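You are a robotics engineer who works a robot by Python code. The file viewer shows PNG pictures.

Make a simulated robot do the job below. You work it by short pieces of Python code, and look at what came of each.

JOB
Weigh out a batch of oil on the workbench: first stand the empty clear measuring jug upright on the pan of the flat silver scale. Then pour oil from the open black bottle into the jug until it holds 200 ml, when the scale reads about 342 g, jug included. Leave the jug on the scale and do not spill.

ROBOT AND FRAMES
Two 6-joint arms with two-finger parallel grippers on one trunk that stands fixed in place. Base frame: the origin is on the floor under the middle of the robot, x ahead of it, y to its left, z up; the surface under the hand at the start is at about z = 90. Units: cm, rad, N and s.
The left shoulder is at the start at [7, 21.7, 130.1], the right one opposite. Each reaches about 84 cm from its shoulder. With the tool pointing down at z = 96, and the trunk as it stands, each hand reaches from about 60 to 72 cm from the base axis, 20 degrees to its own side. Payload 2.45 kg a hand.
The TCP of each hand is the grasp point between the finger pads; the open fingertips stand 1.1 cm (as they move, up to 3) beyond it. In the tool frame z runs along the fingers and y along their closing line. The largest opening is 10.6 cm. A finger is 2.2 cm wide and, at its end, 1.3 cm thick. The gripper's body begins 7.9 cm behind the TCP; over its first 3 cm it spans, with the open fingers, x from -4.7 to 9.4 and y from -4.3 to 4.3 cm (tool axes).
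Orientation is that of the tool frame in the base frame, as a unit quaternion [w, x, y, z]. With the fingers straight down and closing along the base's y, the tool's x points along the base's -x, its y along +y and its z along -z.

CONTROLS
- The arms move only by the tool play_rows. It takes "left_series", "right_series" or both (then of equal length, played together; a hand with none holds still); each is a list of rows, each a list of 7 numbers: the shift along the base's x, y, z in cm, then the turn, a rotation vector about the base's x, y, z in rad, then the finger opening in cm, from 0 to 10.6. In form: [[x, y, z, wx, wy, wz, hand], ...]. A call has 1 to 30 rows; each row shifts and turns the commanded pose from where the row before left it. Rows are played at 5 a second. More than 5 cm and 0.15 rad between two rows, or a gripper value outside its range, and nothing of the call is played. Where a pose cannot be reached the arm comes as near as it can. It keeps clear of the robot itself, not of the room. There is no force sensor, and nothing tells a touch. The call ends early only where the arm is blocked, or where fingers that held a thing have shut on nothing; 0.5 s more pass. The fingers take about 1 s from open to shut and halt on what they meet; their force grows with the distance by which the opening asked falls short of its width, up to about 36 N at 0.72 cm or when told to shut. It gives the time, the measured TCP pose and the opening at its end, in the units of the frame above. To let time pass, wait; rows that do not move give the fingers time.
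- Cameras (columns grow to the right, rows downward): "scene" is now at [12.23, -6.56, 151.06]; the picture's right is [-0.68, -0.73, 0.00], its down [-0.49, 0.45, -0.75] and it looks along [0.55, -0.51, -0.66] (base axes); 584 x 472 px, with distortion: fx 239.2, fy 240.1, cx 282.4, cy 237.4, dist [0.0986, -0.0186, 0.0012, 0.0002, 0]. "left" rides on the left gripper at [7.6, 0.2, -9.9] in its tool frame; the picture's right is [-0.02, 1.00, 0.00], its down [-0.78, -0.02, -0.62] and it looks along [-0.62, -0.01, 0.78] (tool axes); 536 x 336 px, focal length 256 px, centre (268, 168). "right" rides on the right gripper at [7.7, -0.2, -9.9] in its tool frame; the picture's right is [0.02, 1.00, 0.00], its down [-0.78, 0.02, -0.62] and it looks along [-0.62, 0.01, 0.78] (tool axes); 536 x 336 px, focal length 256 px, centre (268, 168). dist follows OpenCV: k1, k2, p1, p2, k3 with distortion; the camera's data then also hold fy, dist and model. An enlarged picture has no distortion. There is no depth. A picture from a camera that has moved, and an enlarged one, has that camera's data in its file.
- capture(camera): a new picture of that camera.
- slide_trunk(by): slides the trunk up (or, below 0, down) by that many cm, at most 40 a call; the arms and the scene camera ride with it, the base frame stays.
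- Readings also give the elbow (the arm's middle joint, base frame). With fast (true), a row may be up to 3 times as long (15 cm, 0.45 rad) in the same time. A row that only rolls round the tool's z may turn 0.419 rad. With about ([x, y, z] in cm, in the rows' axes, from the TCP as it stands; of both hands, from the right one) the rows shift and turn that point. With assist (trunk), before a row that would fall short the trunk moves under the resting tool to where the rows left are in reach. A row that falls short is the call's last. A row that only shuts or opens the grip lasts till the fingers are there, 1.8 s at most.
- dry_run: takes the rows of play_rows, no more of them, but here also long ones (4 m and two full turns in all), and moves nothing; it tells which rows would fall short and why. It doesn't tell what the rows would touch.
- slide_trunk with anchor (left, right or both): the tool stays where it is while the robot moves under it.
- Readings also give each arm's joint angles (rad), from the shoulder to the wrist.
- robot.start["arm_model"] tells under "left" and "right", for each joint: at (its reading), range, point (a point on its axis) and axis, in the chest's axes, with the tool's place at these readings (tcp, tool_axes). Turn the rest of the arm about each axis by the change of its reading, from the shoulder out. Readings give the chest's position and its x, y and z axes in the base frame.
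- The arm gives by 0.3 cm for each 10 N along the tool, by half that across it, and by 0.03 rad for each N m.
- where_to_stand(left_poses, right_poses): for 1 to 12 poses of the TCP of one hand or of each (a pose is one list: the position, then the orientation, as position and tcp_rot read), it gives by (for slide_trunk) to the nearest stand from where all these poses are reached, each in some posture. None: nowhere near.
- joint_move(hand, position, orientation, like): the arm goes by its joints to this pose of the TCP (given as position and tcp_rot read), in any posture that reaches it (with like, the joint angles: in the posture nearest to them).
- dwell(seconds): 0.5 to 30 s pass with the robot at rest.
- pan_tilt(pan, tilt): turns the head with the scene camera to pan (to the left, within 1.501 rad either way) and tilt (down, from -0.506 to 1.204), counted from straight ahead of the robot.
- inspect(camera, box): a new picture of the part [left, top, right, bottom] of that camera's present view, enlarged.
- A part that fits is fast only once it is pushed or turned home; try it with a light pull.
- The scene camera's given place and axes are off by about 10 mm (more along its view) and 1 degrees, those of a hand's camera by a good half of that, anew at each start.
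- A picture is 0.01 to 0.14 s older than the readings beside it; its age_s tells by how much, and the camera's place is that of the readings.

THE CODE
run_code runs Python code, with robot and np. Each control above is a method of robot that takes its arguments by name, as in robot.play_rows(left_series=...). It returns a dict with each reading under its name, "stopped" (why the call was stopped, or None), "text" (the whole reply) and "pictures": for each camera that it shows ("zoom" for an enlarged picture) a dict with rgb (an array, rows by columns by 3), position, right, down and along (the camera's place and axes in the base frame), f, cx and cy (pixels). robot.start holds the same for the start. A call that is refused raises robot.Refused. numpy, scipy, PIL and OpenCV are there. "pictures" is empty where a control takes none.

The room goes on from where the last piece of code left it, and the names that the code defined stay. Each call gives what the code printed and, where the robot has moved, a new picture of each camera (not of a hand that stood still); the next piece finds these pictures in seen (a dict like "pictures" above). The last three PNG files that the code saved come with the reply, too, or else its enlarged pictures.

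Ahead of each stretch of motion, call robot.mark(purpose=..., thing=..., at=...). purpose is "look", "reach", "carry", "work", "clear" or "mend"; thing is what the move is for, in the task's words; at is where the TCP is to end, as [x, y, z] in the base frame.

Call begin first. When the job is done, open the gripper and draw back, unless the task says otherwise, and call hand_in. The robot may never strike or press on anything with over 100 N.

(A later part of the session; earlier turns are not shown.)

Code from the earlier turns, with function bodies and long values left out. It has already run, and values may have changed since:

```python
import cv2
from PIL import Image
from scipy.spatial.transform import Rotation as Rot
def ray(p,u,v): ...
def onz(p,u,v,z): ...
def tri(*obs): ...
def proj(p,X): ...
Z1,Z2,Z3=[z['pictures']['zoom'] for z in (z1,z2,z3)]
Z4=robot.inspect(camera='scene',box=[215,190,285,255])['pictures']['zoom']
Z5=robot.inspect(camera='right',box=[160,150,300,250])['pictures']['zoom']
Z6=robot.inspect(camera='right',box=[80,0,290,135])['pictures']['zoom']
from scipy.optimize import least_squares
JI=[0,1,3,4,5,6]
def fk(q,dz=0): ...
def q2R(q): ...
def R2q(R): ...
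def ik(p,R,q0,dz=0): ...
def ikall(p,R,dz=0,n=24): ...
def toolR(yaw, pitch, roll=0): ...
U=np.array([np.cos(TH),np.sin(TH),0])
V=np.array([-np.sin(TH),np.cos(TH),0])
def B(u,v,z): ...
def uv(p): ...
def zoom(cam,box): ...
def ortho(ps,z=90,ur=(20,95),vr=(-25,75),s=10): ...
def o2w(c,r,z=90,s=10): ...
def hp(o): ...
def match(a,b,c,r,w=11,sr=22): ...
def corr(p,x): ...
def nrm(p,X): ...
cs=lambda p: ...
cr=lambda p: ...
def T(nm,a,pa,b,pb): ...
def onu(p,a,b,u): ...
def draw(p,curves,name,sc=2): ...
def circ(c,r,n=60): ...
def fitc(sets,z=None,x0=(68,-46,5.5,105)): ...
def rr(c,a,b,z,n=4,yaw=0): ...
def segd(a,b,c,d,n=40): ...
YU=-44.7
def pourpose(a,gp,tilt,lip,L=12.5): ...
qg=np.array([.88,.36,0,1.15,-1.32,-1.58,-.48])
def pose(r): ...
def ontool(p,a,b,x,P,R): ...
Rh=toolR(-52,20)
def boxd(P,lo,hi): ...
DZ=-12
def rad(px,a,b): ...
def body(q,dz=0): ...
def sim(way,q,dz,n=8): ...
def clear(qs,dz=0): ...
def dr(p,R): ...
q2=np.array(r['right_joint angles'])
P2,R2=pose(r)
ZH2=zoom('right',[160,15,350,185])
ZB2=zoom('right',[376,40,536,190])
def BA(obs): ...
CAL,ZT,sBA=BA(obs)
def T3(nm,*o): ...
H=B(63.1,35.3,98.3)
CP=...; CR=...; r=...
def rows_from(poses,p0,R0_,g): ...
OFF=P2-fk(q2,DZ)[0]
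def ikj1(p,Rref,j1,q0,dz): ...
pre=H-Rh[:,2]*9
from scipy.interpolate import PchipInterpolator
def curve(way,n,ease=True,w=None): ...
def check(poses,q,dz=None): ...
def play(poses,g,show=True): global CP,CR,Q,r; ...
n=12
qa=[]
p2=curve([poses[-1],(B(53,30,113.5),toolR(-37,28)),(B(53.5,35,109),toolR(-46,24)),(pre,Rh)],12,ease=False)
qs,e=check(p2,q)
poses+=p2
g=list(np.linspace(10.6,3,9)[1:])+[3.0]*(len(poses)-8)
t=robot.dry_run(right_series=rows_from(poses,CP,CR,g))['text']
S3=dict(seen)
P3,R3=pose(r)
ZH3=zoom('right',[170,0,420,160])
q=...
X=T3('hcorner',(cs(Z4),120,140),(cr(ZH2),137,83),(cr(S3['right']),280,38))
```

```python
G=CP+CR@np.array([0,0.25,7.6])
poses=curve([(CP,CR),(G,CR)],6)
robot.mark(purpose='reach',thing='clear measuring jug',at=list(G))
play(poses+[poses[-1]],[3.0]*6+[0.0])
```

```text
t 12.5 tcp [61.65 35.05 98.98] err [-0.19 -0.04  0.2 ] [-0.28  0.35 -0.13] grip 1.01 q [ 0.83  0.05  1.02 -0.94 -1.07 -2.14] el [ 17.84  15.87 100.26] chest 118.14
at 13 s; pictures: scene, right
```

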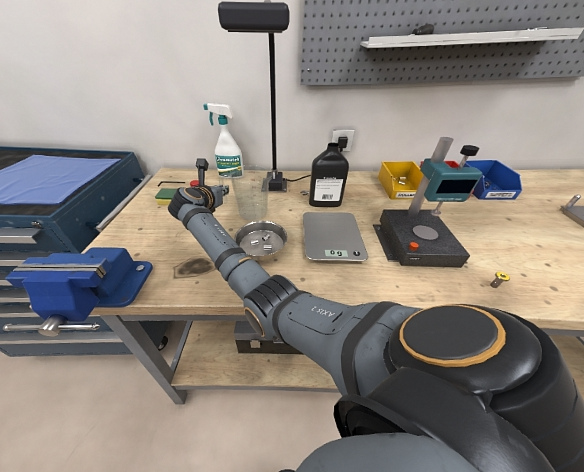

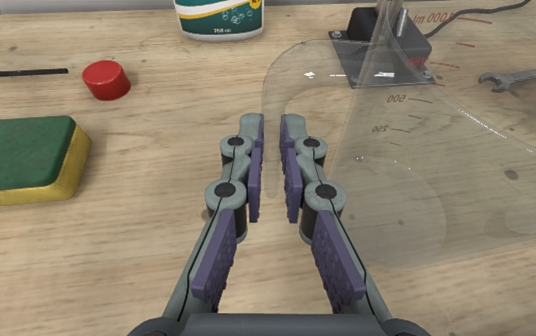

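```python
S4=dict(seen);PG,RG_=pose(r);GJ=CP.copy()
ZS4=zoom('scene',[290,200,380,273])
sc=[]
for z in np.arange(91,93.01,.1):
    a=hp(ortho([cs(ZS4)],z,(38.5,43),(-7,5),20));b=hp(ortho([cr(Z6)],z,(38.5,43),(-7,5),20));m=(b>5);m[:,170:]=False
    m=cv2.erode(m.astype(np.uint8),np.ones((7,7)))>0
    sc.append((round(float(np.corrcoef(a[m],b[m])[0,1]),3),round(z,1)))
print(sorted(sc)[::-1][:4],ZT)
Image.fromarray(ortho([cs(ZS4)],91.9,(35,65),(-15,15),20)).save('a.png')
JUG0=B(61.95,25.9,0);D=B(50.7,0.3,0)-JUG0
way=[(CP,CR),(CP+[0,0,4.5]+D*.02,CR),(CP+[0,0,7.5]+D*.3,CR),(CP+[0,0,7.3]+D*.75,CR),(CP+[0,0,5.2]+D*.98,CR),(CP+[0,0,3.3]+D,CR)]
poses=curve(way,20);qs,e=check(poses,Q);c=clear(qs,DZ);print(e,c,qs[-1],uv(fk(qs[-1],DZ)[2][3]))
t=robot.dry_run(right_series=rows_from(poses+[(CP+[0,0,1.7]+D,CR)],CP,CR,0))['text'];print(t)
if t.startswith('every') and c['table']>2.2:
    robot.mark(purpose='carry',thing='clear measuring jug',at=list(CP+D+[0,0,2]))
    play(poses,0.0)
```

```text
[(0.952, np.float64(91.8)), (0.944, np.float64(91.7)), (0.854, np.float64(91.9)), (0.832, np.float64(91.6))] 89.8195915396788
2.466553750476951e-10 {'lamp': 15.4, 'lamp2': 15.1, 'bottle': 10.8, 'gauge': 11.4, 'bowl': 4.1, 'vise': 7.2, 'table': 2.1, 'pole': 19.0, 'jug': -1.8} [-0.14  1.24  0.    2.2   0.01 -1.53 -1.66] [ 20.85 -18.94 108.27]
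every row is in reach
at 13 s; pictures: scene, a.png
```

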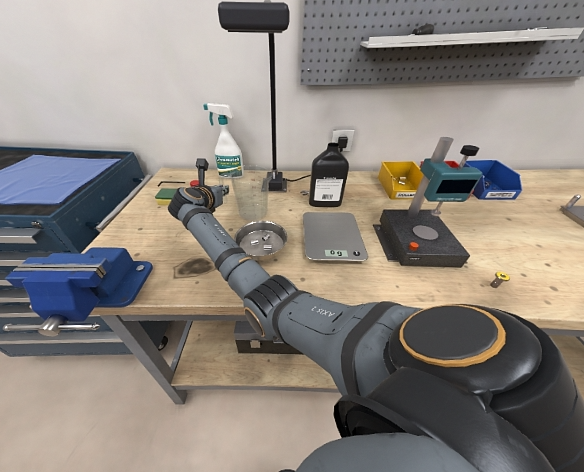

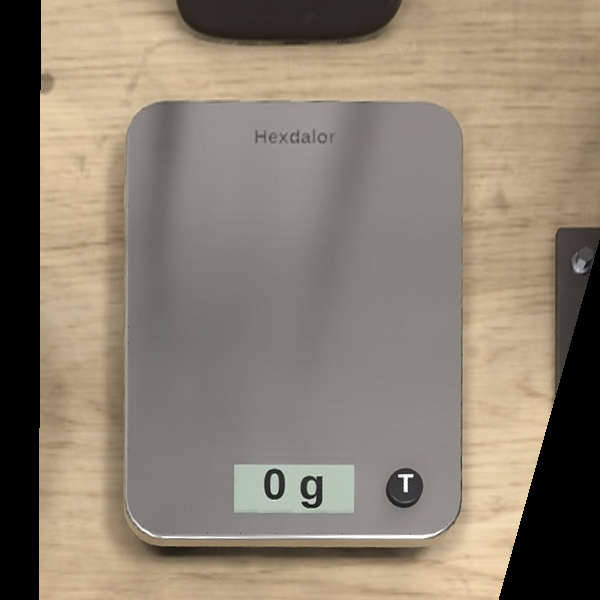

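```python
ZE=zoom('scene',[215,260,335,357]);pts=fk(Q,DZ)[2]
pe=cs(ZE);d=pts[3]-pe['position'];d/=np.linalg.norm(d);a=np.cross(d,[0,0,1]);a/=np.linalg.norm(a);b=np.cross(d,a);tt=np.linspace(0,6.28,80)[:,None]
draw(pe,[pts[3]+k*(np.cos(tt)*a+np.sin(tt)*b) for k in (.1,5,6)],'a.png',1)
def jugpose(c,dz_,rot):
    Rz=Rot.from_rotvec([0,0,np.radians(rot)]).as_matrix()
    return c+Rz@(GJ-JUG0)+[0,0,dz_],Rz@Rh
JT=B(51,0.3,0);D=JT-JUG0
for rot in (0,-6,-12):
  for h in (7.5,11):
    way=[(CP,CR),jugpose(JUG0+D*.02,4.5,0),jugpose(JUG0+D*.3+U*1,h,rot*.4),jugpose(JUG0+D*.75+U*1,h,rot*.9),jugpose(JUG0+D*.98,5.5,rot),jugpose(JT,3.3,rot)]
    poses=curve(way,20);pl=jugpose(JT,2,rot);poses+=[pl,(pl[0]-pl[1][:,2]*2,pl[1]),(pl[0]-pl[1][:,2]*4,pl[1])]
    qs,e=check(poses,Q);cl=[clear([x],DZ)['table'] for x in qs];k=int(np.argmin(cl))
    print(rot,h,round(e,2),min(cl),k,uv(fk(qs[k],DZ)[2][3]),qs[k][1].round(2),'j1 end',qs[-3][1].round(2),qs[-1][1].round(2))
```

```text
0 7.5 0.0 2.0 11 [18.8   1.1  94.99] 0.43 j1 end 1.16 1.24
0 11 0.0 2.1 11 [20.24  1.56 96.28] 0.46 j1 end 1.16 1.24
-6 7.5 0.0 2.0 12 [18.95  0.89 95.11] 0.44 j1 end 0.86 0.8
-6 11 0.0 2.2 12 [20.39  1.2  96.4 ] 0.47 j1 end 0.86 0.8
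-12 7.5 0.0 2.0 13 [19.14  1.08 95.28] 0.44 j1 end 0.7 0.6
-12 11 0.0 2.1 14 [20.17 -1.69 96.22] 0.55 j1 end 0.7 0.6
at 13 s; pictures: a.png
```

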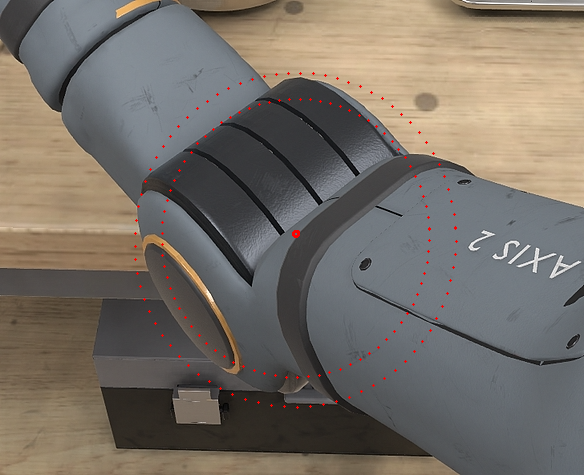

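```python
ROT=-7
pl=jugpose(JT,2,ROT)
st_=(CP+[0,0,6],CR)
way=[st_,jugpose(JUG0+D*.3+U*1,7.2,ROT*.4),jugpose(JUG0+D*.75+U*.7,6.5,ROT*.9),jugpose(JUG0+D*.98,4.6,ROT),jugpose(JT,3.2,ROT)]
poses=curve(way,17);qs,e=check(poses+[pl,(pl[0]-pl[1][:,2]*4,pl[1])],Q,-6);c=clear(qs,-6);print(e,c,qs[-2],qs[-1])
assert e<.05 and c['table']>4
robot.mark(purpose='carry',thing='clear measuring jug',at=list(pl[0]))
r=robot.slide_trunk(by=6);DZ=-6;CP=CP+[0,0,6];print(r['stopped'],uv(r['right_position']),r['right_gripper_width'])
assert r['right_gripper_width']>.6 and not r['stopped']
play(poses,0.0)
ZS5=zoom('scene',[270,160,400,290])
```

```text
1.0728257758647305e-11 {'lamp': 15.9, 'lamp2': 15.6, 'bottle': 9.2, 'gauge': 17.0, 'bowl': 3.4, 'vise': 9.4, 'table': 6.8, 'pole': 17.6, 'jug': -1.6} [-0.04  0.7   0.    2.   -0.43 -1.44 -1.94] [-0.07  0.63  0.    2.13 -0.49 -1.52 -1.99]
None [ 61.71  35.29 104.75] 0.99
t 17.7 tcp [ 51.92   9.53 102.07] err [-0.05 -0.01  0.09] [-0.03 -0.03 -0.13] grip 0.99 q [-0.03  0.73  2.02 -0.4  -1.47 -1.94] el [ 15.75 -12.37 102.01] chest 123.99
at 18 s; pictures: scene, right, left, 130_zoom.png
```

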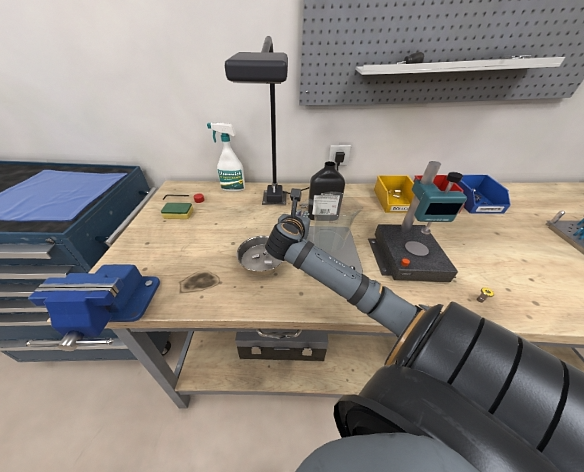

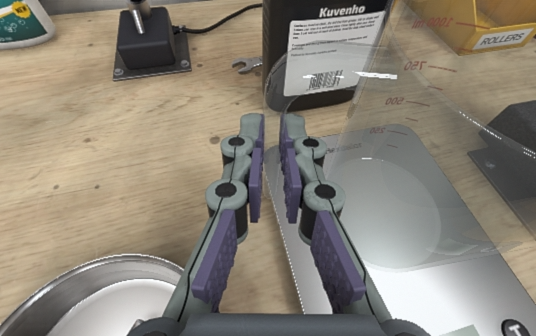

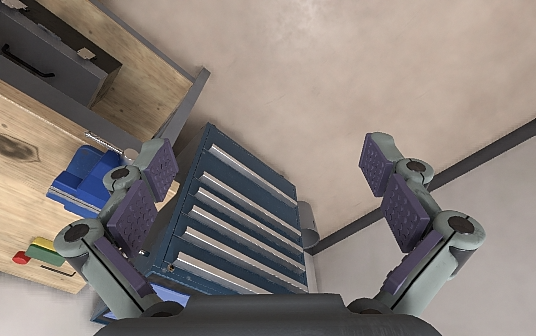

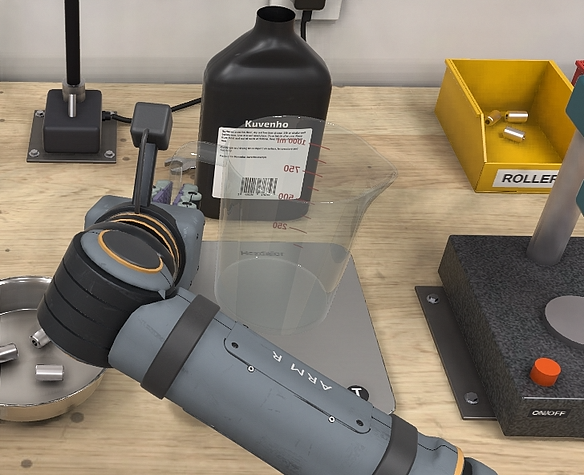

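```python
S5=dict(seen)
robot.mark(purpose='carry',thing='clear measuring jug',at=list(pl[0]))
play(curve([(CP,CR),(pl[0]+[0,0,.05],pl[1])],4),0.0)
robot.mark(purpose='clear',thing='clear measuring jug',at=list(CP-CR[:,2]*4.5))
play([(CP,CR)],3.0)
ZB6=zoom('right',[220,0,420,125]);draw(ZB6,[],'a.png')
```

```text
t 18.8 tcp [ 51.92   9.55 100.99] err [-0.04  0.01  0.16] [-0.41  0.26 -0.01] grip 0.99 q [-0.04  0.7   2.   -0.42 -1.44 -1.94] el [ 15.25 -12.38 101.31] chest 123.99
t 19.6 tcp [ 51.92   9.53 100.98] err [-0.05 -0.01  0.15] [-0.02 -0.07  0.08] grip 2.96 q [-0.04  0.71  2.   -0.41 -1.45 -1.93] el [ 15.19 -12.25 101.51] chest 123.99
at 20 s; pictures: scene, right, a.png
```

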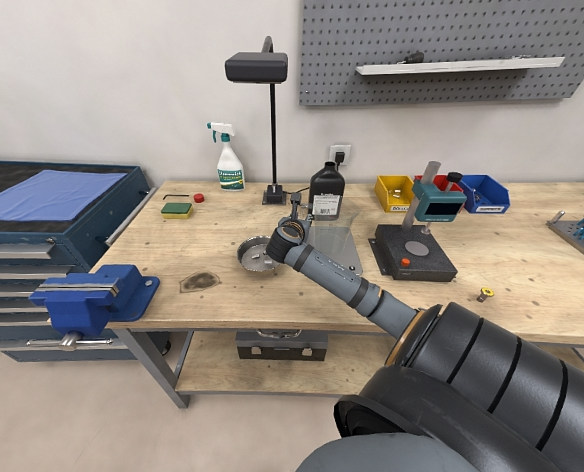

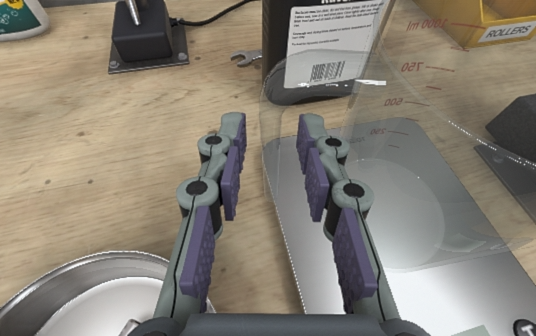

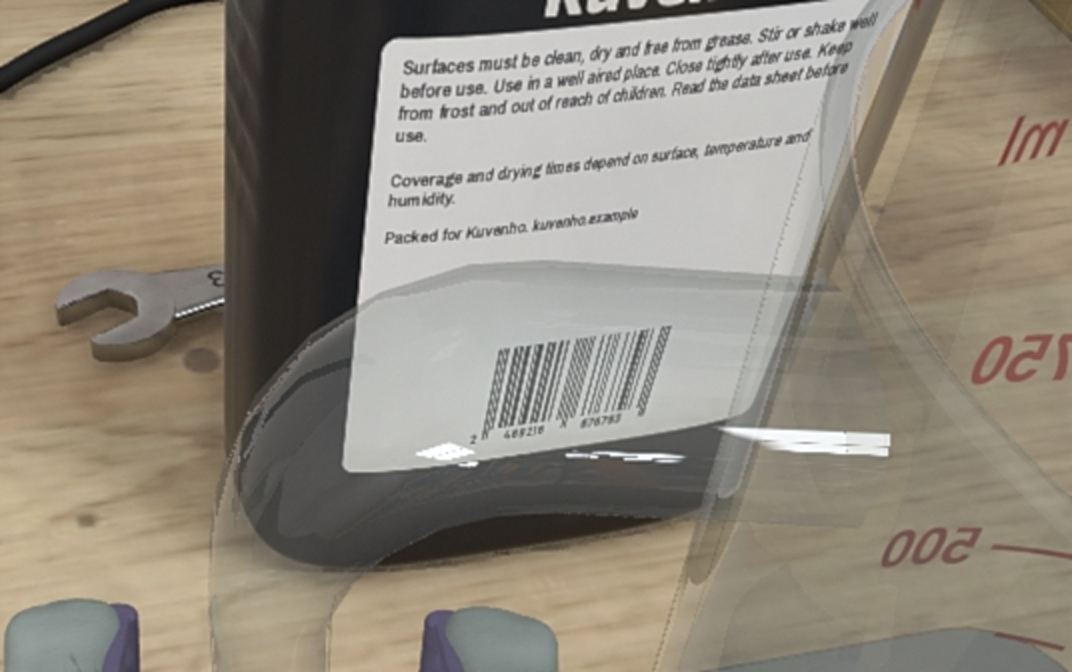

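```python
from scipy.spatial import cKDTree
S6=dict(seen)
T3('labTL',(cs(Z3),209,268),(cr(ZB2),389,189),(cr(ZB6),191,20));T3('labBL',(cs(Z3),196,388),(cr(ZB2),288,264),(cr(ZB6),170,237));T3('bar',(cs(Z3),279,371),(cr(Z2),204,98),(cr(ZB2),386,279),(cr(ZB6),288,189))
BC=B(68.15,0.2,0)
def jugcloud(c,ang):
    P=[circ(c+[0,0,91.9+h],5+h/14.4*.95,50) for h in np.linspace(0,14.4,20)]
    d=np.cos(np.radians(ang))*V+np.sin(np.radians(ang))*U;t=np.cross(d,[0,0,1])
    P+=[[c+d*rr_+t*k+[0,0,z] for rr_ in (8.7,9.9) for k in (-1,0,1) for z in np.arange(95,105.3,.5)],[c+d*rr_+t*k+[0,0,106.1] for rr_ in np.arange(6,9.2,.5) for k in (-1,0,1)],[c-d*rr_+[0,0,106.3] for rr_ in (6.5,7.3)]]
    return np.vstack(P)
def tipz(w): return -1.95+np.sqrt(25-(w/2-1.4)**2)
def handcloud(w):
    P=[[x,s*(w/2+y),z] for s in(-1,1) for x in(-1.2,0,1.2) for y in(0,.9,1.8) for z in np.linspace(tipz(w)-7,tipz(w),10)]
    P+=[[x,s*(3.2+(w/2-1.4)*k),-8.3+(tipz(w)+2)*k] for s in(-1,1) for x in(-1.2,1.2) for k in np.linspace(0,1,6)]
    P+=[[x,y,z] for x in np.linspace(-4.7,4,9) for y in np.linspace(-4.3,4.3,9) for z in np.linspace(-17,-7.9,9)]
    P+=[[x,y,z] for x in (6,8.5,11) for y in(-2.4,0,2.4) for z in(-8.5,-11,-13.5)]
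    return np.array(P)
def sell(n=4,a=5.8,b=2.8,N=160):
    t=np.linspace(0,2*np.pi,N);k=(np.abs(np.cos(t)/b)**n+np.abs(np.sin(t)/a)**n)**(-1/n);return np.c_[k*np.cos(t),k*np.sin(t)]
def botcloud():
    P=[]
    for h in np.linspace(0,21.2,28):
        k=np.clip((h-15)/4.3,0,1);s=sell(4-2*k,5.8+(1.7-5.8)*k,2.8+(1.7-2.8)*k,50);P.append(np.c_[s,np.full(len(s),h)])
    return np.vstack(P)  # thin, wide, up
BL=botcloud();KJ=cKDTree(jugcloud(JT,14));KB=cKDTree(BC+BL@np.array([U,V,[0,0,1]])+[0,0,ZT])
A=58;GP=8;Rb=toolR(YU-A,GP);zh=toolR(YU-A,0)[:,2];yb=-Rb[:,1]
for s in (32,25,18,12,6,0):
    E=sell();c_,s_=np.cos(np.radians(s)),np.sin(np.radians(s));y=E[:,0]*c_+E[:,1]*s_;z=E[:,0]*s_-E[:,1]*c_+1.0;w=8
    for it in range(5):
        m=(z<tipz(w))&(z>tipz(w)-5.8);w=y[m].max()-y[m].min()
    print(s,round(w,2),'offset',round((y[m].max()+y[m].min())/2,2))
GB=BC-zh*1.0+[0,0,97.9]
top=GB+yb*.5+[0,0,11]
way=[(CP,CR),(CP-CR[:,2]*4.3,CR),(B(48,14,107),toolR(-66,17)),(B(54,15,111),toolR(-82,12)),(B(63,9,110.7),toolR(-98,9)),(top,Rb)]
poses=curve(way,22);g=[3.0]*7+list(np.linspace(3,10.6,9)[1:])+[10.6]*7
desc=[(top-[0,0,k],Rb) for k in (3,6,9,11)]
for (p,R),w in zip(poses+desc,g+[10.6]*4):
    Hc=p+handcloud(w)@R.T;print(uv(p),round(w,1),'jug',KJ.query(Hc)[0].min().round(1),'bottle',KB.query(Hc)[0].min().round(1))
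JUG=[51,.3,106.3];qs,e=check(poses,Q);print(e,clear(qs,DZ),qs[-1],clear(qs[-1:],-17),uv(fk(qs[-1],-17)[2][3]))
print(robot.dry_run(right_series=rows_from(poses,CP,CR,g))['text'])
```

```text
labTL [ 65.82   4.54 100.92] [0.05 0.07 0.08]
labBL [65.7   4.56 92.88] [0.07 0.01 0.07]
bar [65.33  0.13 94.57] [0.15 0.07 0.05 0.16]
32 8.46 offset 0.36
25 7.84 offset 0.28
18 7.18 offset 0.18
12 6.57 offset 0.12
6 6.03 offset 0.04
0 5.6 offset 0.0
[ 50.89   9.69 101.03] 3.0 jug 0.2 bottle 12.3
[ 49.6    9.92 101.4 ] 3.0 jug 0.2 bottle 13.6
[ 48.41  10.31 101.97] 3.0 jug 0.5 bottle 14.8
[ 47.74  11.   102.83] 3.0 jug 1.1 bottle 15.7
[ 47.47  12.11 104.26] 3.0 jug 2.1 bottle 16.3
[ 47.63  13.35 105.98] 3.0 jug 2.4 bottle 16.7
[ 48.23  14.2  107.37] 3.0 jug 2.7 bottle 16.7
[ 49.43  14.76 108.67] 4.0 jug 2.4 bottle 16.3
[ 51.07  15.13 109.89] 4.9 jug 2.4 bottle 15.6
[ 52.82  15.2  110.76] 5.8 jug 2.9 bottle 14.7
[ 54.33  14.89 111.  ] 6.8 jug 3.2 bottle 13.8
[ 55.98  14.15 110.98] 7.8 jug 3.3 bottle 12.6
[ 57.86  13.06 110.93] 8.7 jug 3.4 bottle 11.0
[ 59.8   11.73 110.87] 9.6 jug 3.5 bottle 9.5
[ 61.6   10.3  110.78] 10.6 jug 3.5 bottle 8.4
[ 63.13   8.87 110.69] 10.6 jug 3.6 bottle 7.0
[ 64.4    7.41 110.48] 10.6 jug 3.4 bottle 5.6
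[ 65.47   5.92 110.15] 10.6 jug 3.4 bottle 4.5
[ 66.36   4.5  109.78] 10.6 jug 3.3 bottle 3.6
[ 67.09   3.21 109.43] 10.6 jug 3.3 bottle 3.0
[ 67.65   2.12 109.12] 10.6 jug 3.2 bottle 2.4
[ 68.04   1.31 108.9 ] 10.6 jug 3.1 bottle 2.1
[ 68.04   1.31 105.9 ] 10.6 jug 2.3 bottle 1.2
[ 68.04   1.31 102.9 ] 10.6 jug 2.5 bottle 1.2
[68.04  1.31 99.9 ] 10.6 jug 2.7 bottle 1.2
[68.04  1.31 97.9 ] 10.6 jug 2.8 bottle 1.2
1.866596448223021e-10 {'lamp': 11.8, 'lamp2': 11.4, 'bottle': -2.0, 'gauge': 12.8, 'bowl': 3.7, 'vise': 18.5, 'table': 7.7, 'pole': 11.6, 'jug': -1.5} [ 1.    0.46  0.    0.6  -1.17 -1.43 -1.67] {'lamp': 28.7, 'lamp2': 26.5, 'bottle': -2.0, 'gauge': 12.8, 'bowl': 1.4, 'vise': 29.2, 'table': 4.0, 'pole': 12.1, 'jug': 1.8} [ 26.32   7.41 101.27]
every row is in reach
at 20 s; pictures: scene
```

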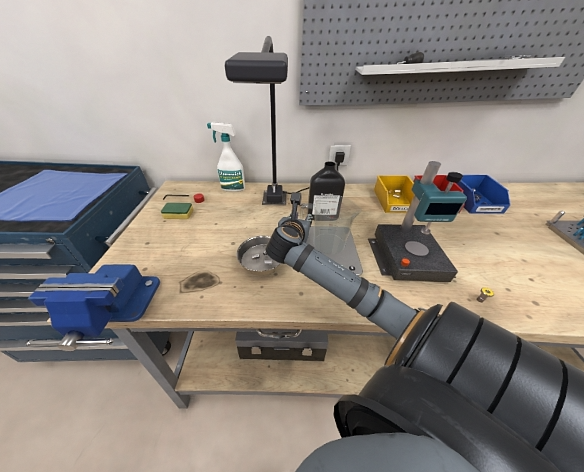

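```python
bw=fitc([(cs(Z1),[(248,700),(400,584),(564,690),(410,812)]),(cr(Z2),[(810,210),(950,72),(940,310)])],x0=(55,-37,7,95));print('bowl',bw,uv([*bw[0][:2],0]))
GP=10;Rb=toolR(YU-A,GP);GB=BC-zh*1.0+[0,0,98.2];top=GB+yb*.35+[0,0,11]
way=[(CP,CR),(CP-CR[:,2]*2.5,CR),(CP-CR[:,2]*4.7,CR),(B(47.7,14,107),toolR(-66,17)),(B(54,15,111),toolR(-82,13)),(B(63,9,110.7),toolR(-98,11)),(top,Rb)]
poses=curve(way,22);qs,e=check(poses,Q)
def armjug(q,dz):
    pts=fk(q,dz)[2];return KJ.query(pts[5]+np.linspace(0,1,20)[:,None]*(pts[3]-pts[5]))[0].min()
aj=min(armjug(q,DZ) for q in qs);print(e,aj,armjug(qs[-1],-17))
assert aj>6
robot.mark(purpose='reach',thing='open black bottle',at=list(GB))
play(poses,g)
ZS7=zoom('scene',[270,150,410,290])
```

```text
bowl (array([ 53.48, -37.82,   7.5 ,  94.18]), np.float64(0.11384693556688755)) [44.38 21.24  0.  ]
1.0708660370892872e-10 10.26464301128392 6.963227710882704
t 25.2 tcp [ 67.78   1.16 109.29] err [-0.15  0.05  0.09] [0.18 0.15 0.26] grip 10.59 q [ 0.97  0.48  0.69 -1.11 -1.45 -1.74] el [ 26.33   6.59 111.67] chest 124.11
at 25 s; pictures: scene, right, 139_zoom.png
```

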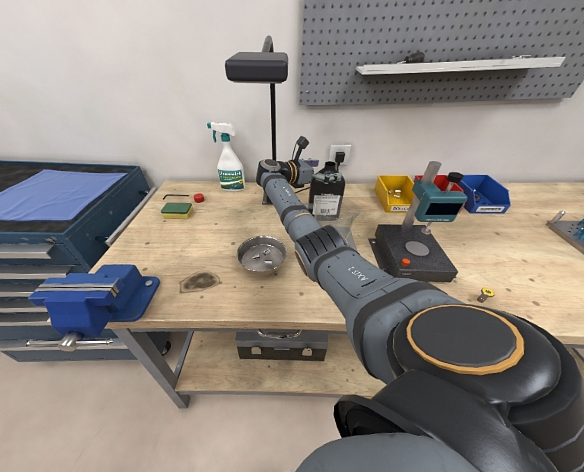

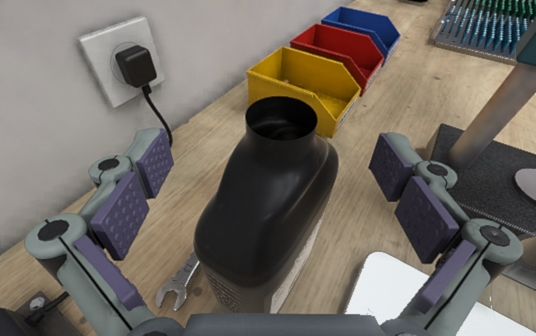

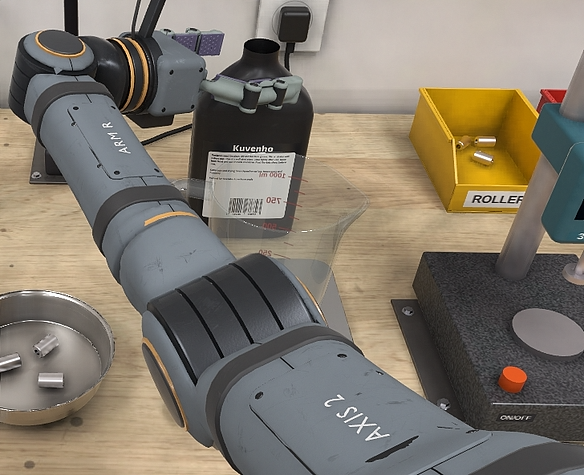

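```python
S7=dict(seen);P7,R7=pose(r)
ZB7=zoom('right',[90,80,450,320])
W=BC+BL@np.array([U,V,[0,0,1]])+[0,0,ZT]
zb=dict(ZB7);zb['rgb']=(255*(ZB7['rgb']/255.)**0.6).astype(np.uint8)
draw(cr(zb),[W[50*k:50*k+50] for k in (10,19,27)],'a.png')
mo=fitc([(cr(S7['right']),[(491,232),(562,192),(635,238),(562,280)])],x0=(55,-69,1.7,111),z=111.0);print(mo,uv([*mo[0][:2],0]),R7.T@(np.r_[mo[0][:2],111]-P7))
for nm,q in [('Ltip',(165,129)),('Rtip',(381,133))]: print(nm,ontool(cr(S7['right']),*q,1.1,P7,R7))
ZM=zoom('right',[236,88,326,146]);Image.fromarray((255*(ZM['rgb']/255.)**0.4).astype(np.uint8)).save('b.png')
```

```text
(array([ 55.7 , -69.93,   1.68, 111.  ]), np.float64(0.00851277674818959)) [68.54 -0.02  0.  ] [ 1.93 -0.01  1.09]
Ltip [ 1.1  -5.64  1.1 ]
Rtip [1.1  4.98 1.07]
at 25 s; pictures: a.png, b.png
```

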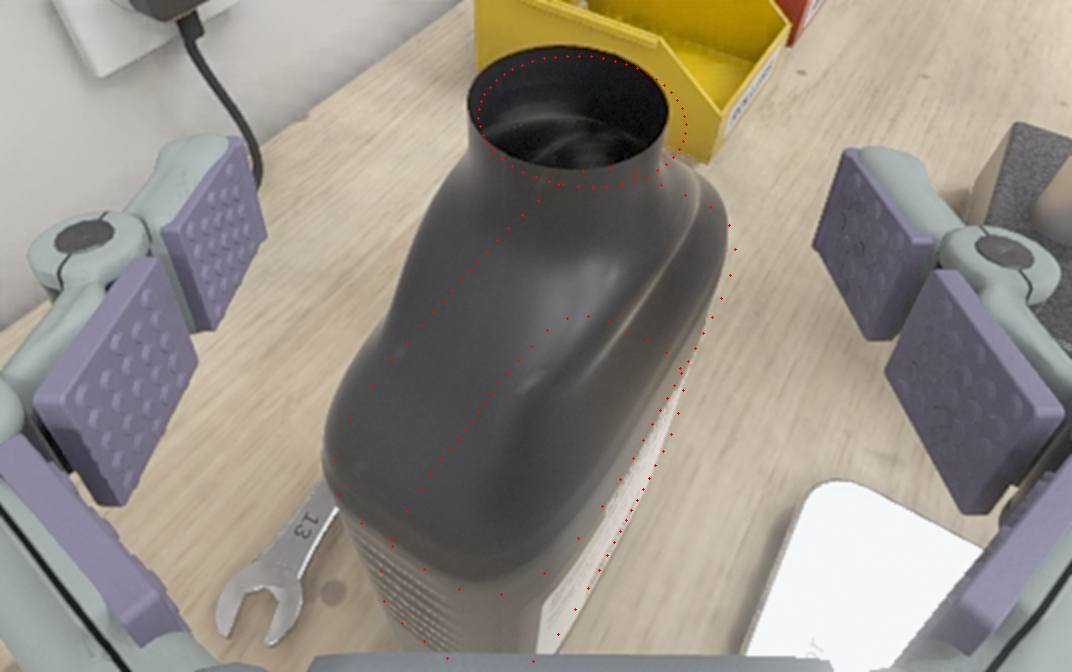

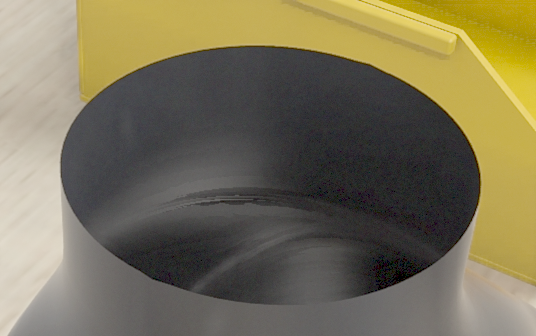

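```python
robot.mark(purpose='reach',thing='open black bottle',at=list(GB))
r=robot.slide_trunk(by=-11);DZ=-17;CP=CP-[0,0,11];Q=np.array(r['right_joint angles']);print(r['stopped'],uv(r['right_position']),r['chest position'])
assert not r['stopped']
A2=62;Rg=toolR(YU-A2,GP);GB2=B(68.25,0.15,98.2)-toolR(YU-A2,0)[:,2]*1.0
poses=curve([(CP,CR),(GB2,Rg)],9);g=[9.7,8.8,8.2,7.7,7.2,6.7,6.2,5.7,5.2]
qs,e=check(poses,Q);print(e,qs[-1])
t=robot.dry_run(right_series=rows_from(poses,CP,CR,g))['text'];print(t)
assert t.startswith('every')
play(poses+[poses[-1]],g+[0.0])
```

```text
None [67.97  1.05 98.38] [0.28, -0.12, 113.14]
8.062606260704377e-12 [ 1.13  0.45  0.    0.42 -1.21 -1.46 -1.61]
every row is in reach
t 30.5 tcp [67.9   0.95 98.33] err [ 0.03 -0.15  0.13] [-0.05 -0.13 -0.16] grip 5.93 q [ 1.11  0.46  0.45 -1.19 -1.46 -1.62] el [ 27.11   8.81 104.23] chest 113.15
at 31 s; pictures: scene, right, left
```

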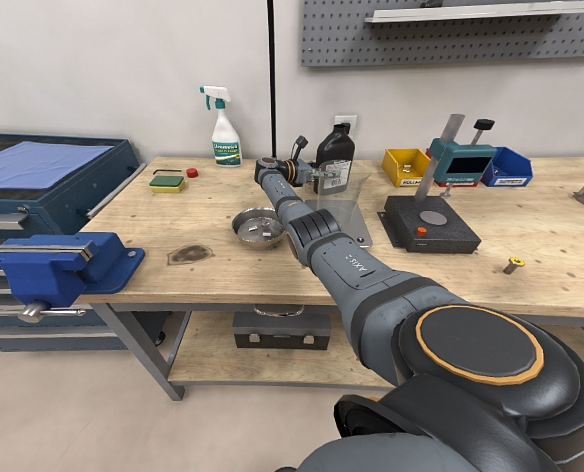

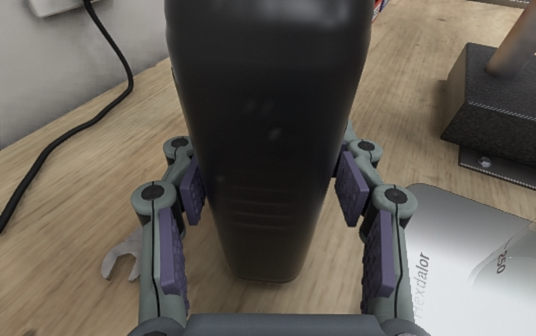

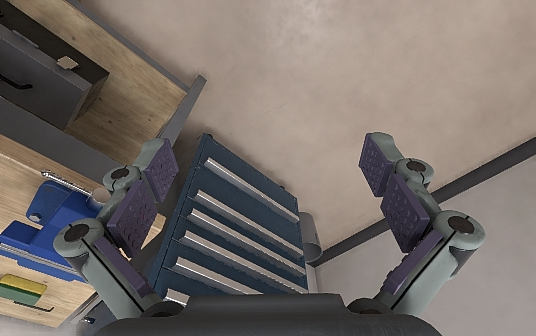

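```python
S8=dict(seen);P8,R8=pose(r)
ZS8=zoom('scene',[290,115,400,204]);ZJ8=zoom('scene',[280,160,390,249])
Rbot=toolR(YU-A2,0)  # x up, y thin, z wide
def botW(p,Rb_): return p+BL[:,[2,0,1]]@Rb_.T
W=botW(B(68.25,.15,ZT),Rbot)
draw(cs(ZS8),[W[50*k:50*k+50] for k in (0,19,27)]+[circ(JT+[0,0,106.2],5.95)],'a.png')
draw(cr(S8['right']),[W[50*k:50*k+50] for k in (1,10,19)],'b.png')
draw(cs(ZS7),[circ(JT+[0,0,106.2],5.95)],'c.png')
from PIL import ImageFont,ImageDraw
for f in ['LiberationSans-Bold.ttf','DejaVuSans-Bold.ttf','Arial Bold.ttf','FreeSansBold.ttf']:
    try: ImageFont.truetype(f,40);print('have',f)
    except Exception as ex: print('no',f)
import PIL;print(PIL.__version__)
```

```text
no LiberationSans-Bold.ttf
no DejaVuSans-Bold.ttf
no Arial Bold.ttf
no FreeSansBold.ttf
12.3.0
at 31 s; pictures: a.png, b.png, c.png
```

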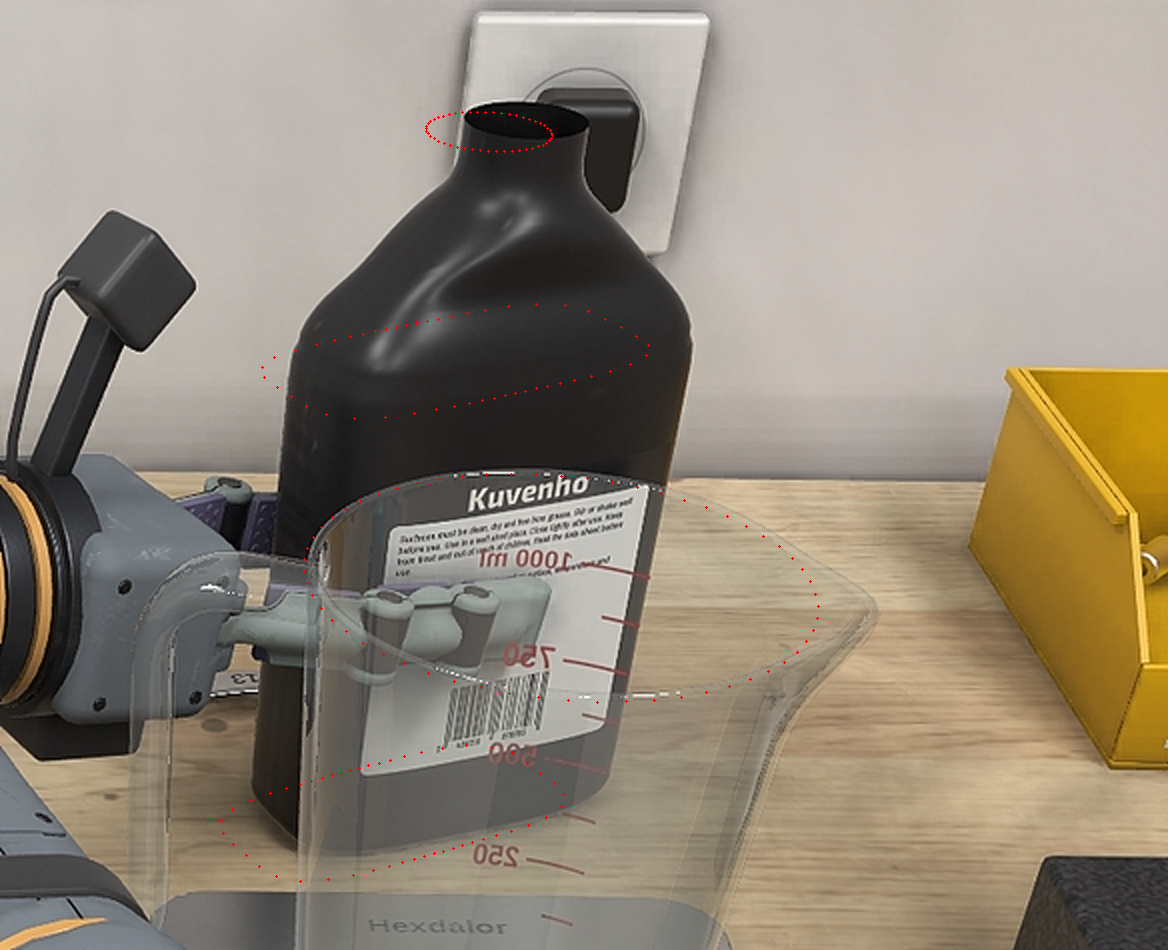

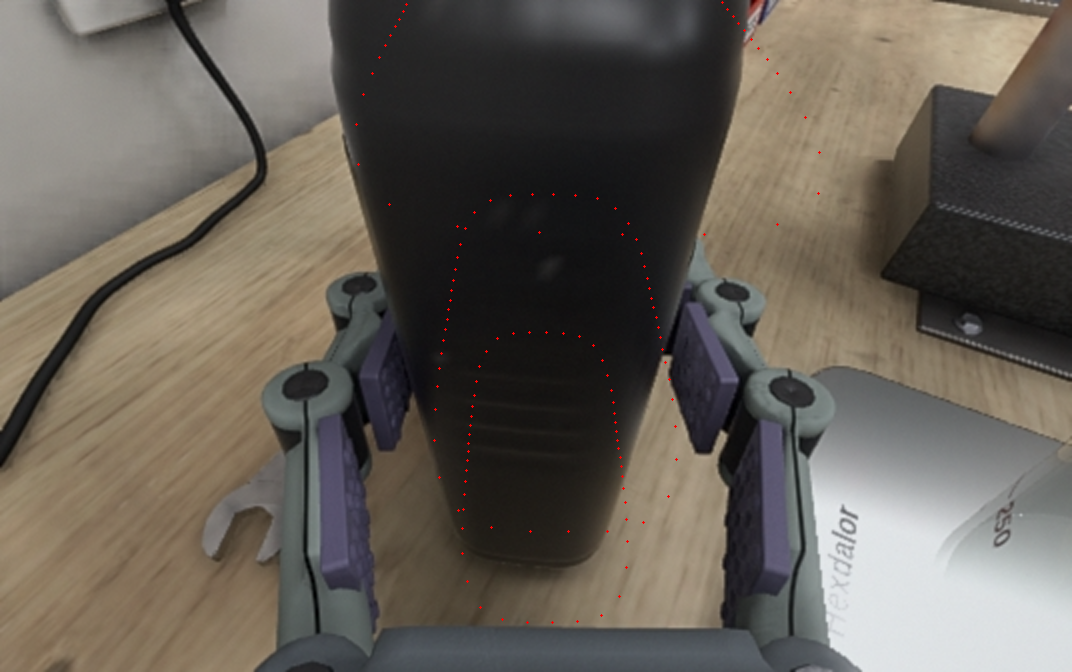

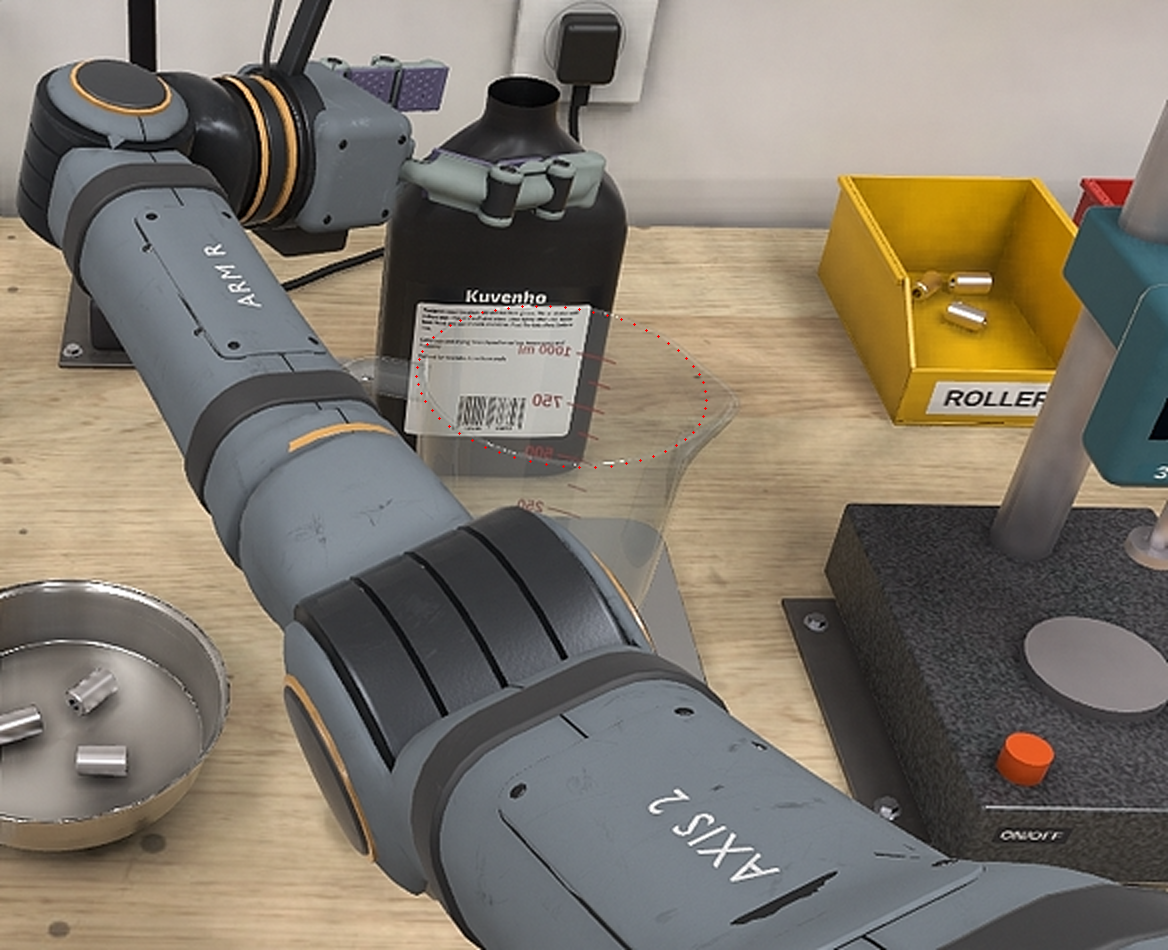

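```python
LP=np.array([[100.92,65.82,4.54],[92.88,65.75,4.56],[100.9,65.8,-4.25],[111.0,68.3,.12],[94.57,65.35,.13]])
LP=np.c_[LP[:,0]-ZT,68.3-LP[:,1],.12-LP[:,2]]
px=np.array([[389,527],[359,777],[651,484],[526,120],[497,707]])/2-.25
def f(x):
    R=Rot.from_rotvec(x[3:]).as_matrix()@Rbot
    return np.r_[(proj(cs(ZS8),x[:3]+LP@R.T)-px).ravel(),(x[2]-ZT)/.15,(R8.T@(x[:3]+R[:,0]*8.4-P8))[1]/.15,x[3:5]/.02]
s=least_squares(f,np.r_[B(68.25,.15,ZT),0,0,0]);print(uv(s.x[:3]),np.degrees(s.x[3:]),s.fun)
BP0=s.x[:3];BR0=Rot.from_rotvec(s.x[3:]).as_matrix()@Rbot
GP0,GR0=CP.copy(),CR.copy()
tB=R8.T@(BP0-P8);RB=R8.T@BR0;print('bottle in tool',tB,'mouth',tB+RB@[21.2,0,0])
# retained volume against tilt
g_=np.stack(np.meshgrid(np.arange(.3,21.2,.15),np.arange(-3,3,.08),np.arange(-6,6,.2),indexing='ij'),-1).reshape(-1,3)
k=np.clip((g_[:,0]-15.3)/4.3,0,1);nn=4-2*k
ins=(np.abs(g_[:,1]/(2.8+(1.62-2.8)*k))**nn+np.abs(g_[:,2]/(5.7+(1.62-5.7)*k))**nn)<1;G_=g_[ins]
def Vret(th,h=0):
    t=np.radians(th);return ((G_[:,0]-21.2)*np.cos(t)-(G_[:,1]-1.65)*np.sin(t)<h).sum()*.15*.08*.2
print([(t,int(Vret(t))) for t in (0,40,50,55,60,65,70,74,78,82,86,90,95)])
LIP=np.array([21.2,1.7,0])
def pp(a,th,h,back=2.5):
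    Rb_=toolR(YU-a,0,th);dirb=np.sin(np.radians(a))*U+np.cos(np.radians(a))*V
    pb=JT+back*dirb+[0,0,106.2+h]-Rb_@LIP;R=Rb_@RB.T
    return pb-R@tB,R
HC=handcloud(5.9)
def cl2(p,R): return KJ.query(botW(p+R@tB,R@RB))[0].min().round(1),KJ.query(p+HC@R.T)[0].min().round(1)
def vis(q,dz,cam=None):
    pts=fk(q,dz)[2];cam=np.array([12.3,-6.6,151+dz]) if cam is None else cam
    s=np.linspace(0,1,17);C=np.vstack([pts[3]+s[:,None]*(pts[5]-pts[3]),pts[3]+s[:,None]*(pts[1]-pts[3])])
    rr_=np.r_[np.interp(s,[0,.1,.2,.35,.5,.85,1],[5.8,4.4,4.2,3.9,3.4,3.6,5]),np.interp(s,[0,.1,.6,1],[5.8,4.4,4.3,6])];out=[]
    for tg in [B(40.6,2.8,91.9),B(40.6,-2.2,91.9)]:
        d=tg-cam;d/=np.linalg.norm(d);out.append((np.linalg.norm(np.cross(C-cam,d),axis=1)-rr_).min())
    return round(min(out),1)
for h in (3.2,4.5):
 for a in (25,32,40,48):
  for dz in (0,-5,-9,-12):
    p,R=pp(a,78,h);q,e=ik(p-OFF,R,qg,dz)
    print(h,a,dz,round(e,2),'el',uv(fk(q,dz)[2][3]),'table',clear([q],dz)['table'],'vis',vis(q,dz),vis(q,dz,B(-8,9.5,151+dz)),cl2(p,R))
```

```text
[68.93 -1.24 89.86] [ 0.09  0.84 -6.23] [-0.69  0.43  0.1  -0.44 -0.98 -0.21  0.7  -0.05  0.87  0.37  0.3  -0.09  0.08  0.73]
bottle in tool [-7.92  0.13  3.84] mouth [12.95 -0.23  0.12]
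[(0, 1036), (40, 1023), (50, 1011), (55, 997), (60, 974), (65, 939), (70, 883), (74, 812), (78, 691), (82, 519), (86, 347), (90, 173), (95, 23)]
3.2 25 0 0.0 el [ 11.25  -2.48 102.58] table 10.5 vis 2.9 3.5 (np.float64(0.8), np.float64(3.2))
3.2 25 -5 0.0 el [12.8  -2.78 98.3 ] table 7.9 vis 2.8 3.6 (np.float64(0.8), np.float64(3.2))
3.2 25 -9 0.0 el [14.31 -2.7  95.07] table 5.1 vis 2.7 3.5 (np.float64(0.8), np.float64(3.2))
3.2 25 -12 0.0 el [15.54 -2.43 92.77] table 3.0 vis 2.7 3.5 (np.float64(0.8), np.float64(3.2))
3.2 32 0 0.0 el [ 12.84   0.32 103.18] table 10.5 vis 3.1 3.5 (np.float64(0.9), np.float64(3.2))
3.2 32 -5 0.0 el [14.12  0.13 98.83] table 7.5 vis 3.2 3.9 (np.float64(0.9), np.float64(3.2))
3.2 32 -9 0.0 el [15.39  0.3  95.56] table 4.6 vis 3.4 4.0 (np.float64(0.9), np.float64(3.2))
3.2 32 -12 0.0 el [16.44  0.62 93.23] table 2.5 vis 3.5 4.2 (np.float64(0.9), np.float64(3.2))
3.2 40 0 0.0 el [ 14.95   3.12 104.49] table 10.5 vis 2.6 3.3 (np.float64(1.0), np.float64(3.2))
3.2 40 -5 0.0 el [ 15.94   2.92 100.08] table 7.6 vis 3.0 3.7 (np.float64(1.0), np.float64(3.2))
3.2 40 -9 0.0 el [16.98  3.09 96.79] table 4.6 vis 3.4 4.1 (np.float64(1.0), np.float64(3.2))
3.2 40 -12 0.0 el [17.85  3.39 94.47] table 2.4 vis 3.7 4.4 (np.float64(1.0), np.float64(3.2))
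3.2 48 0 0.0 el [ 17.28   5.64 106.47] table 10.5 vis 1.7 2.5 (np.float64(1.2), np.float64(3.0))
3.2 48 -5 0.0 el [ 17.98   5.33 101.93] table 8.2 vis 2.4 3.2 (np.float64(1.2), np.float64(3.0))
3.2 48 -9 0.0 el [18.8   5.41 98.61] table 4.9 vis 3.0 3.7 (np.float64(1.2), np.float64(3.0))
3.2 48 -12 0.0 el [19.51  5.65 96.28] table 2.5 vis 3.4 4.2 (np.float64(1.2), np.float64(3.0))
4.5 25 0 0.0 el [ 11.61  -2.6  102.74] table 11.4 vis 2.4 3.2 (np.float64(2.1), np.float64(3.4))
4.5 25 -5 0.0 el [13.27 -2.79 98.53] table 8.1 vis 2.2 3.0 (np.float64(2.1), np.float64(3.4))
4.5 25 -9 0.0 el [14.83 -2.61 95.36] table 5.2 vis 2.2 3.0 (np.float64(2.1), np.float64(3.4))
4.5 25 -12 0.0 el [16.1  -2.25 93.1 ] table 3.0 vis 2.2 3.0 (np.float64(2.1), np.float64(3.4))
4.5 32 0 0.0 el [ 13.13   0.23 103.32] table 11.3 vis 2.6 3.2 (np.float64(2.1), np.float64(3.3))
4.5 32 -5 0.0 el [14.51  0.15 99.05] table 7.7 vis 2.7 3.4 (np.float64(2.1), np.float64(3.3))
4.5 32 -9 0.0 el [15.83  0.42 95.84] table 4.8 vis 2.8 3.6 (np.float64(2.1), np.float64(3.3))
4.5 32 -12 0.0 el [16.92  0.82 93.56] table 2.7 vis 3.0 3.8 (np.float64(2.1), np.float64(3.3))
4.5 40 0 0.0 el [ 15.17   3.03 104.61] table 11.6 vis 2.2 2.9 (np.float64(2.2), np.float64(3.4))
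4.5 40 -5 0.0 el [ 16.26   2.94 100.28] table 7.7 vis 2.6 3.3 (np.float64(2.2), np.float64(3.4))
4.5 40 -9 0.0 el [17.35  3.2  97.07] table 4.5 vis 3.0 3.7 (np.float64(2.2), np.float64(3.4))
4.5 40 -12 0.0 el [18.25  3.58 94.81] table 2.3 vis 3.3 4.0 (np.float64(2.2), np.float64(3.4))
4.5 48 0 0.0 el [ 17.42   5.51 106.55] table 11.8 vis 1.4 2.2 (np.float64(2.5), np.float64(3.0))
4.5 48 -5 0.0 el [ 18.23   5.32 102.12] table 8.3 vis 2.0 2.9 (np.float64(2.5), np.float64(3.0))
4.5 48 -9 0.0 el [19.1   5.49 98.88] table 5.0 vis 2.6 3.4 (np.float64(2.5), np.float64(3.0))
4.5 48 -12 0.0 el [19.83  5.79 96.62] table 2.6 vis 3.0 3.8 (np.float64(2.5), np.float64(3.0))
at 31 s; pictures: none, as the robot has not moved
```

```python
AP=41
def hh(th): return float(np.interp(th,[20,35,50,60,70,78,85,92],[13,10,7.6,6.1,4.9,4.0,3.4,2.8]))
st_=(CP+[0,0,12],CR)
way=[st_,pp(54,18,13.5,9.5),pp(44,36,9.9,3.6),pp(AP,46,hh(46),2.6),pp(AP,55,hh(55))]
poses=curve(way,20);qs,e=check(poses,Q,-5);print(e,clear(qs,-5))
cc=np.array([cl2(*x) for x in poses]);print(cc.min(0));print(np.array([uv(x[0]) for x in poses[::3]]))
print([cl2(*pp(AP,t,hh(t))) for t in (60,70,78,85,92)])
assert e<.05 and cc.min()>1.4
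robot.mark(purpose='carry',thing='open black bottle',at=list(poses[-1][0]))
r=robot.slide_trunk(by=12);DZ=-5;CP=CP+[0,0,12];print(r['stopped'],uv(r['right_position']),r['right_gripper_width'])
assert r['right_gripper_width']>5 and not r['stopped']
t=robot.dry_run(right_series=rows_from(poses+[pp(AP,t,hh(t)) for t in (65,75,85,95)],CP,CR,0))['text'];print(t);assert t.startswith('every')
play(poses,0.0)
ZS9=zoom('scene',[240,140,400,290])
```

```text
7.543124563443893e-13 {'lamp': 15.7, 'lamp2': 14.2, 'bottle': -2.0, 'gauge': 13.4, 'bowl': 5.3, 'vise': 19.9, 'table': 7.5, 'pole': 11.6, 'jug': -0.1}
[0.9 0.1]
[[ 67.47   1.8  110.1 ]
 [ 65.77   5.28 109.56]
 [ 63.31   8.95 108.76]
 [ 61.11  11.16 107.81]
 [ 58.19  10.69 106.73]
 [ 57.54  11.41 106.63]
 [ 58.06  12.07 106.84]]
[(np.float64(1.4), np.float64(1.3)), (np.float64(1.7), np.float64(2.6)), (np.float64(1.8), np.float64(3.5)), (np.float64(2.0), np.float64(3.3)), (np.float64(2.1), np.float64(3.2))]
Traceback (most recent call last):
  File "code40", line 9, in <module>
    assert e<.05 and cc.min()>1.4
           ^^^^^^^^^^^^^^^^^^^^^^
AssertionError
at 31 s; pictures: none, as the robot has not moved
```

```python
def hh(th): return float(np.interp(th,[20,35,50,60,70,78,85,92],[15.3,13.5,10.6,8.2,5.8,4.2,3.4,2.8]))
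way=[st_,pp(54,18,15.5,10.5),pp(44,36,hh(36),4.2),pp(AP,46,hh(46),2.8),pp(AP,56,hh(56))]
poses=curve(way,20);qs,e=check(poses,Q,-5);print(e,clear(qs,-5))
cc=np.array([cl2(*x) for x in poses]);print(cc.min(0));print(np.array([uv(x[0]) for x in poses[::3]]))
print([cl2(*pp(AP,t,hh(t))) for t in (60,70,78,85,92)])
assert e<.05 and cc.min()>1.6
robot.mark(purpose='carry',thing='open black bottle',at=list(poses[-1][0]))
r=robot.slide_trunk(by=12);DZ=-5;CP=CP+[0,0,12];print(r['stopped'],uv(r['right_position']),r['right_gripper_width'])
assert r['right_gripper_width']>5 and not r['stopped']
t=robot.dry_run(right_series=rows_from(poses+[pp(AP,t,hh(t)) for t in (65,75,85,95)],CP,CR,0))['text'];print(t);assert t.startswith('every')
play(poses,0.0);TILT=56
ZS9=zoom('scene',[240,140,400,290])
```

```text
2.4860927163093184e-10 {'lamp': 14.2, 'lamp2': 13.2, 'bottle': -2.0, 'gauge': 13.5, 'bowl': 7.5, 'vise': 20.0, 'table': 7.5, 'pole': 10.9, 'jug': 0.6}
[3.2 0.9]
[[ 67.54   1.86 110.19]
 [ 66.16   5.62 110.12]
 [ 64.     9.52 110.06]
 [ 61.78  11.77 110.04]
 [ 58.56  11.13 110.05]
 [ 57.71  11.63 109.78]
 [ 58.13  12.15 109.49]]
[(np.float64(3.2), np.float64(1.5)), (np.float64(2.5), np.float64(2.6)), (np.float64(2.0), np.float64(3.5)), (np.float64(2.0), np.float64(3.3)), (np.float64(2.1), np.float64(3.2))]
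Traceback (most recent call last):
  File "code41", line 7, in <module>
    assert e<.05 and cc.min()>1.6
           ^^^^^^^^^^^^^^^^^^^^^^
AssertionError
at 31 s; pictures: none, as the robot has not moved
```

```python
def hh(th): return float(np.interp(th,[20,35,50,60,70,78,85,92],[16.2,14.8,11.9,9.1,6.1,4.2,3.4,2.8]))
way=[st_,pp(54,18,16.3,10.5),pp(45,36,hh(36),4.6),pp(AP+1,46,hh(46),3.0),pp(AP,56,hh(56))]
poses=curve(way,20);qs,e=check(poses,Q,-5);print(e,clear(qs,-5))
cc=np.array([cl2(*x) for x in poses]);print(cc.min(0))
assert e<.05 and cc.min()>1.6
robot.mark(purpose='carry',thing='open black bottle',at=list(poses[-1][0]))
r=robot.slide_trunk(by=12);DZ=-5;CP=CP+[0,0,12];print(r['stopped'],uv(r['right_position']),r['right_gripper_width'])
assert r['right_gripper_width']>5 and not r['stopped']
t=robot.dry_run(right_series=rows_from(poses+[pp(AP,t,hh(t)) for t in (65,75,85,95)],CP,CR,0))['text'];print(t);assert t.startswith('every')
play(poses,0.0);TILT=56
ZS9=zoom('scene',[240,140,400,290])
```

```text
5.0171670621704684e-11 {'lamp': 13.4, 'lamp2': 12.7, 'bottle': -2.0, 'gauge': 13.5, 'bowl': 8.5, 'vise': 20.2, 'table': 7.6, 'pole': 11.0, 'jug': 1.4}
[4.2 1.8]
None [ 67.87   0.91 110.22] 5.93
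every row is in reach
t 37.3 tcp [ 58.29  12.22 110.56] err [-0.07 -0.06  0.07] [ 0.04  0.29 -0.04] grip 5.93 q [ 0.38  0.38  1.62 -1.07 -1.34 -1.02] el [ 16.98   1.55 100.58] chest 124.98
at 37 s; pictures: scene, right, left, 152_zoom.png
```

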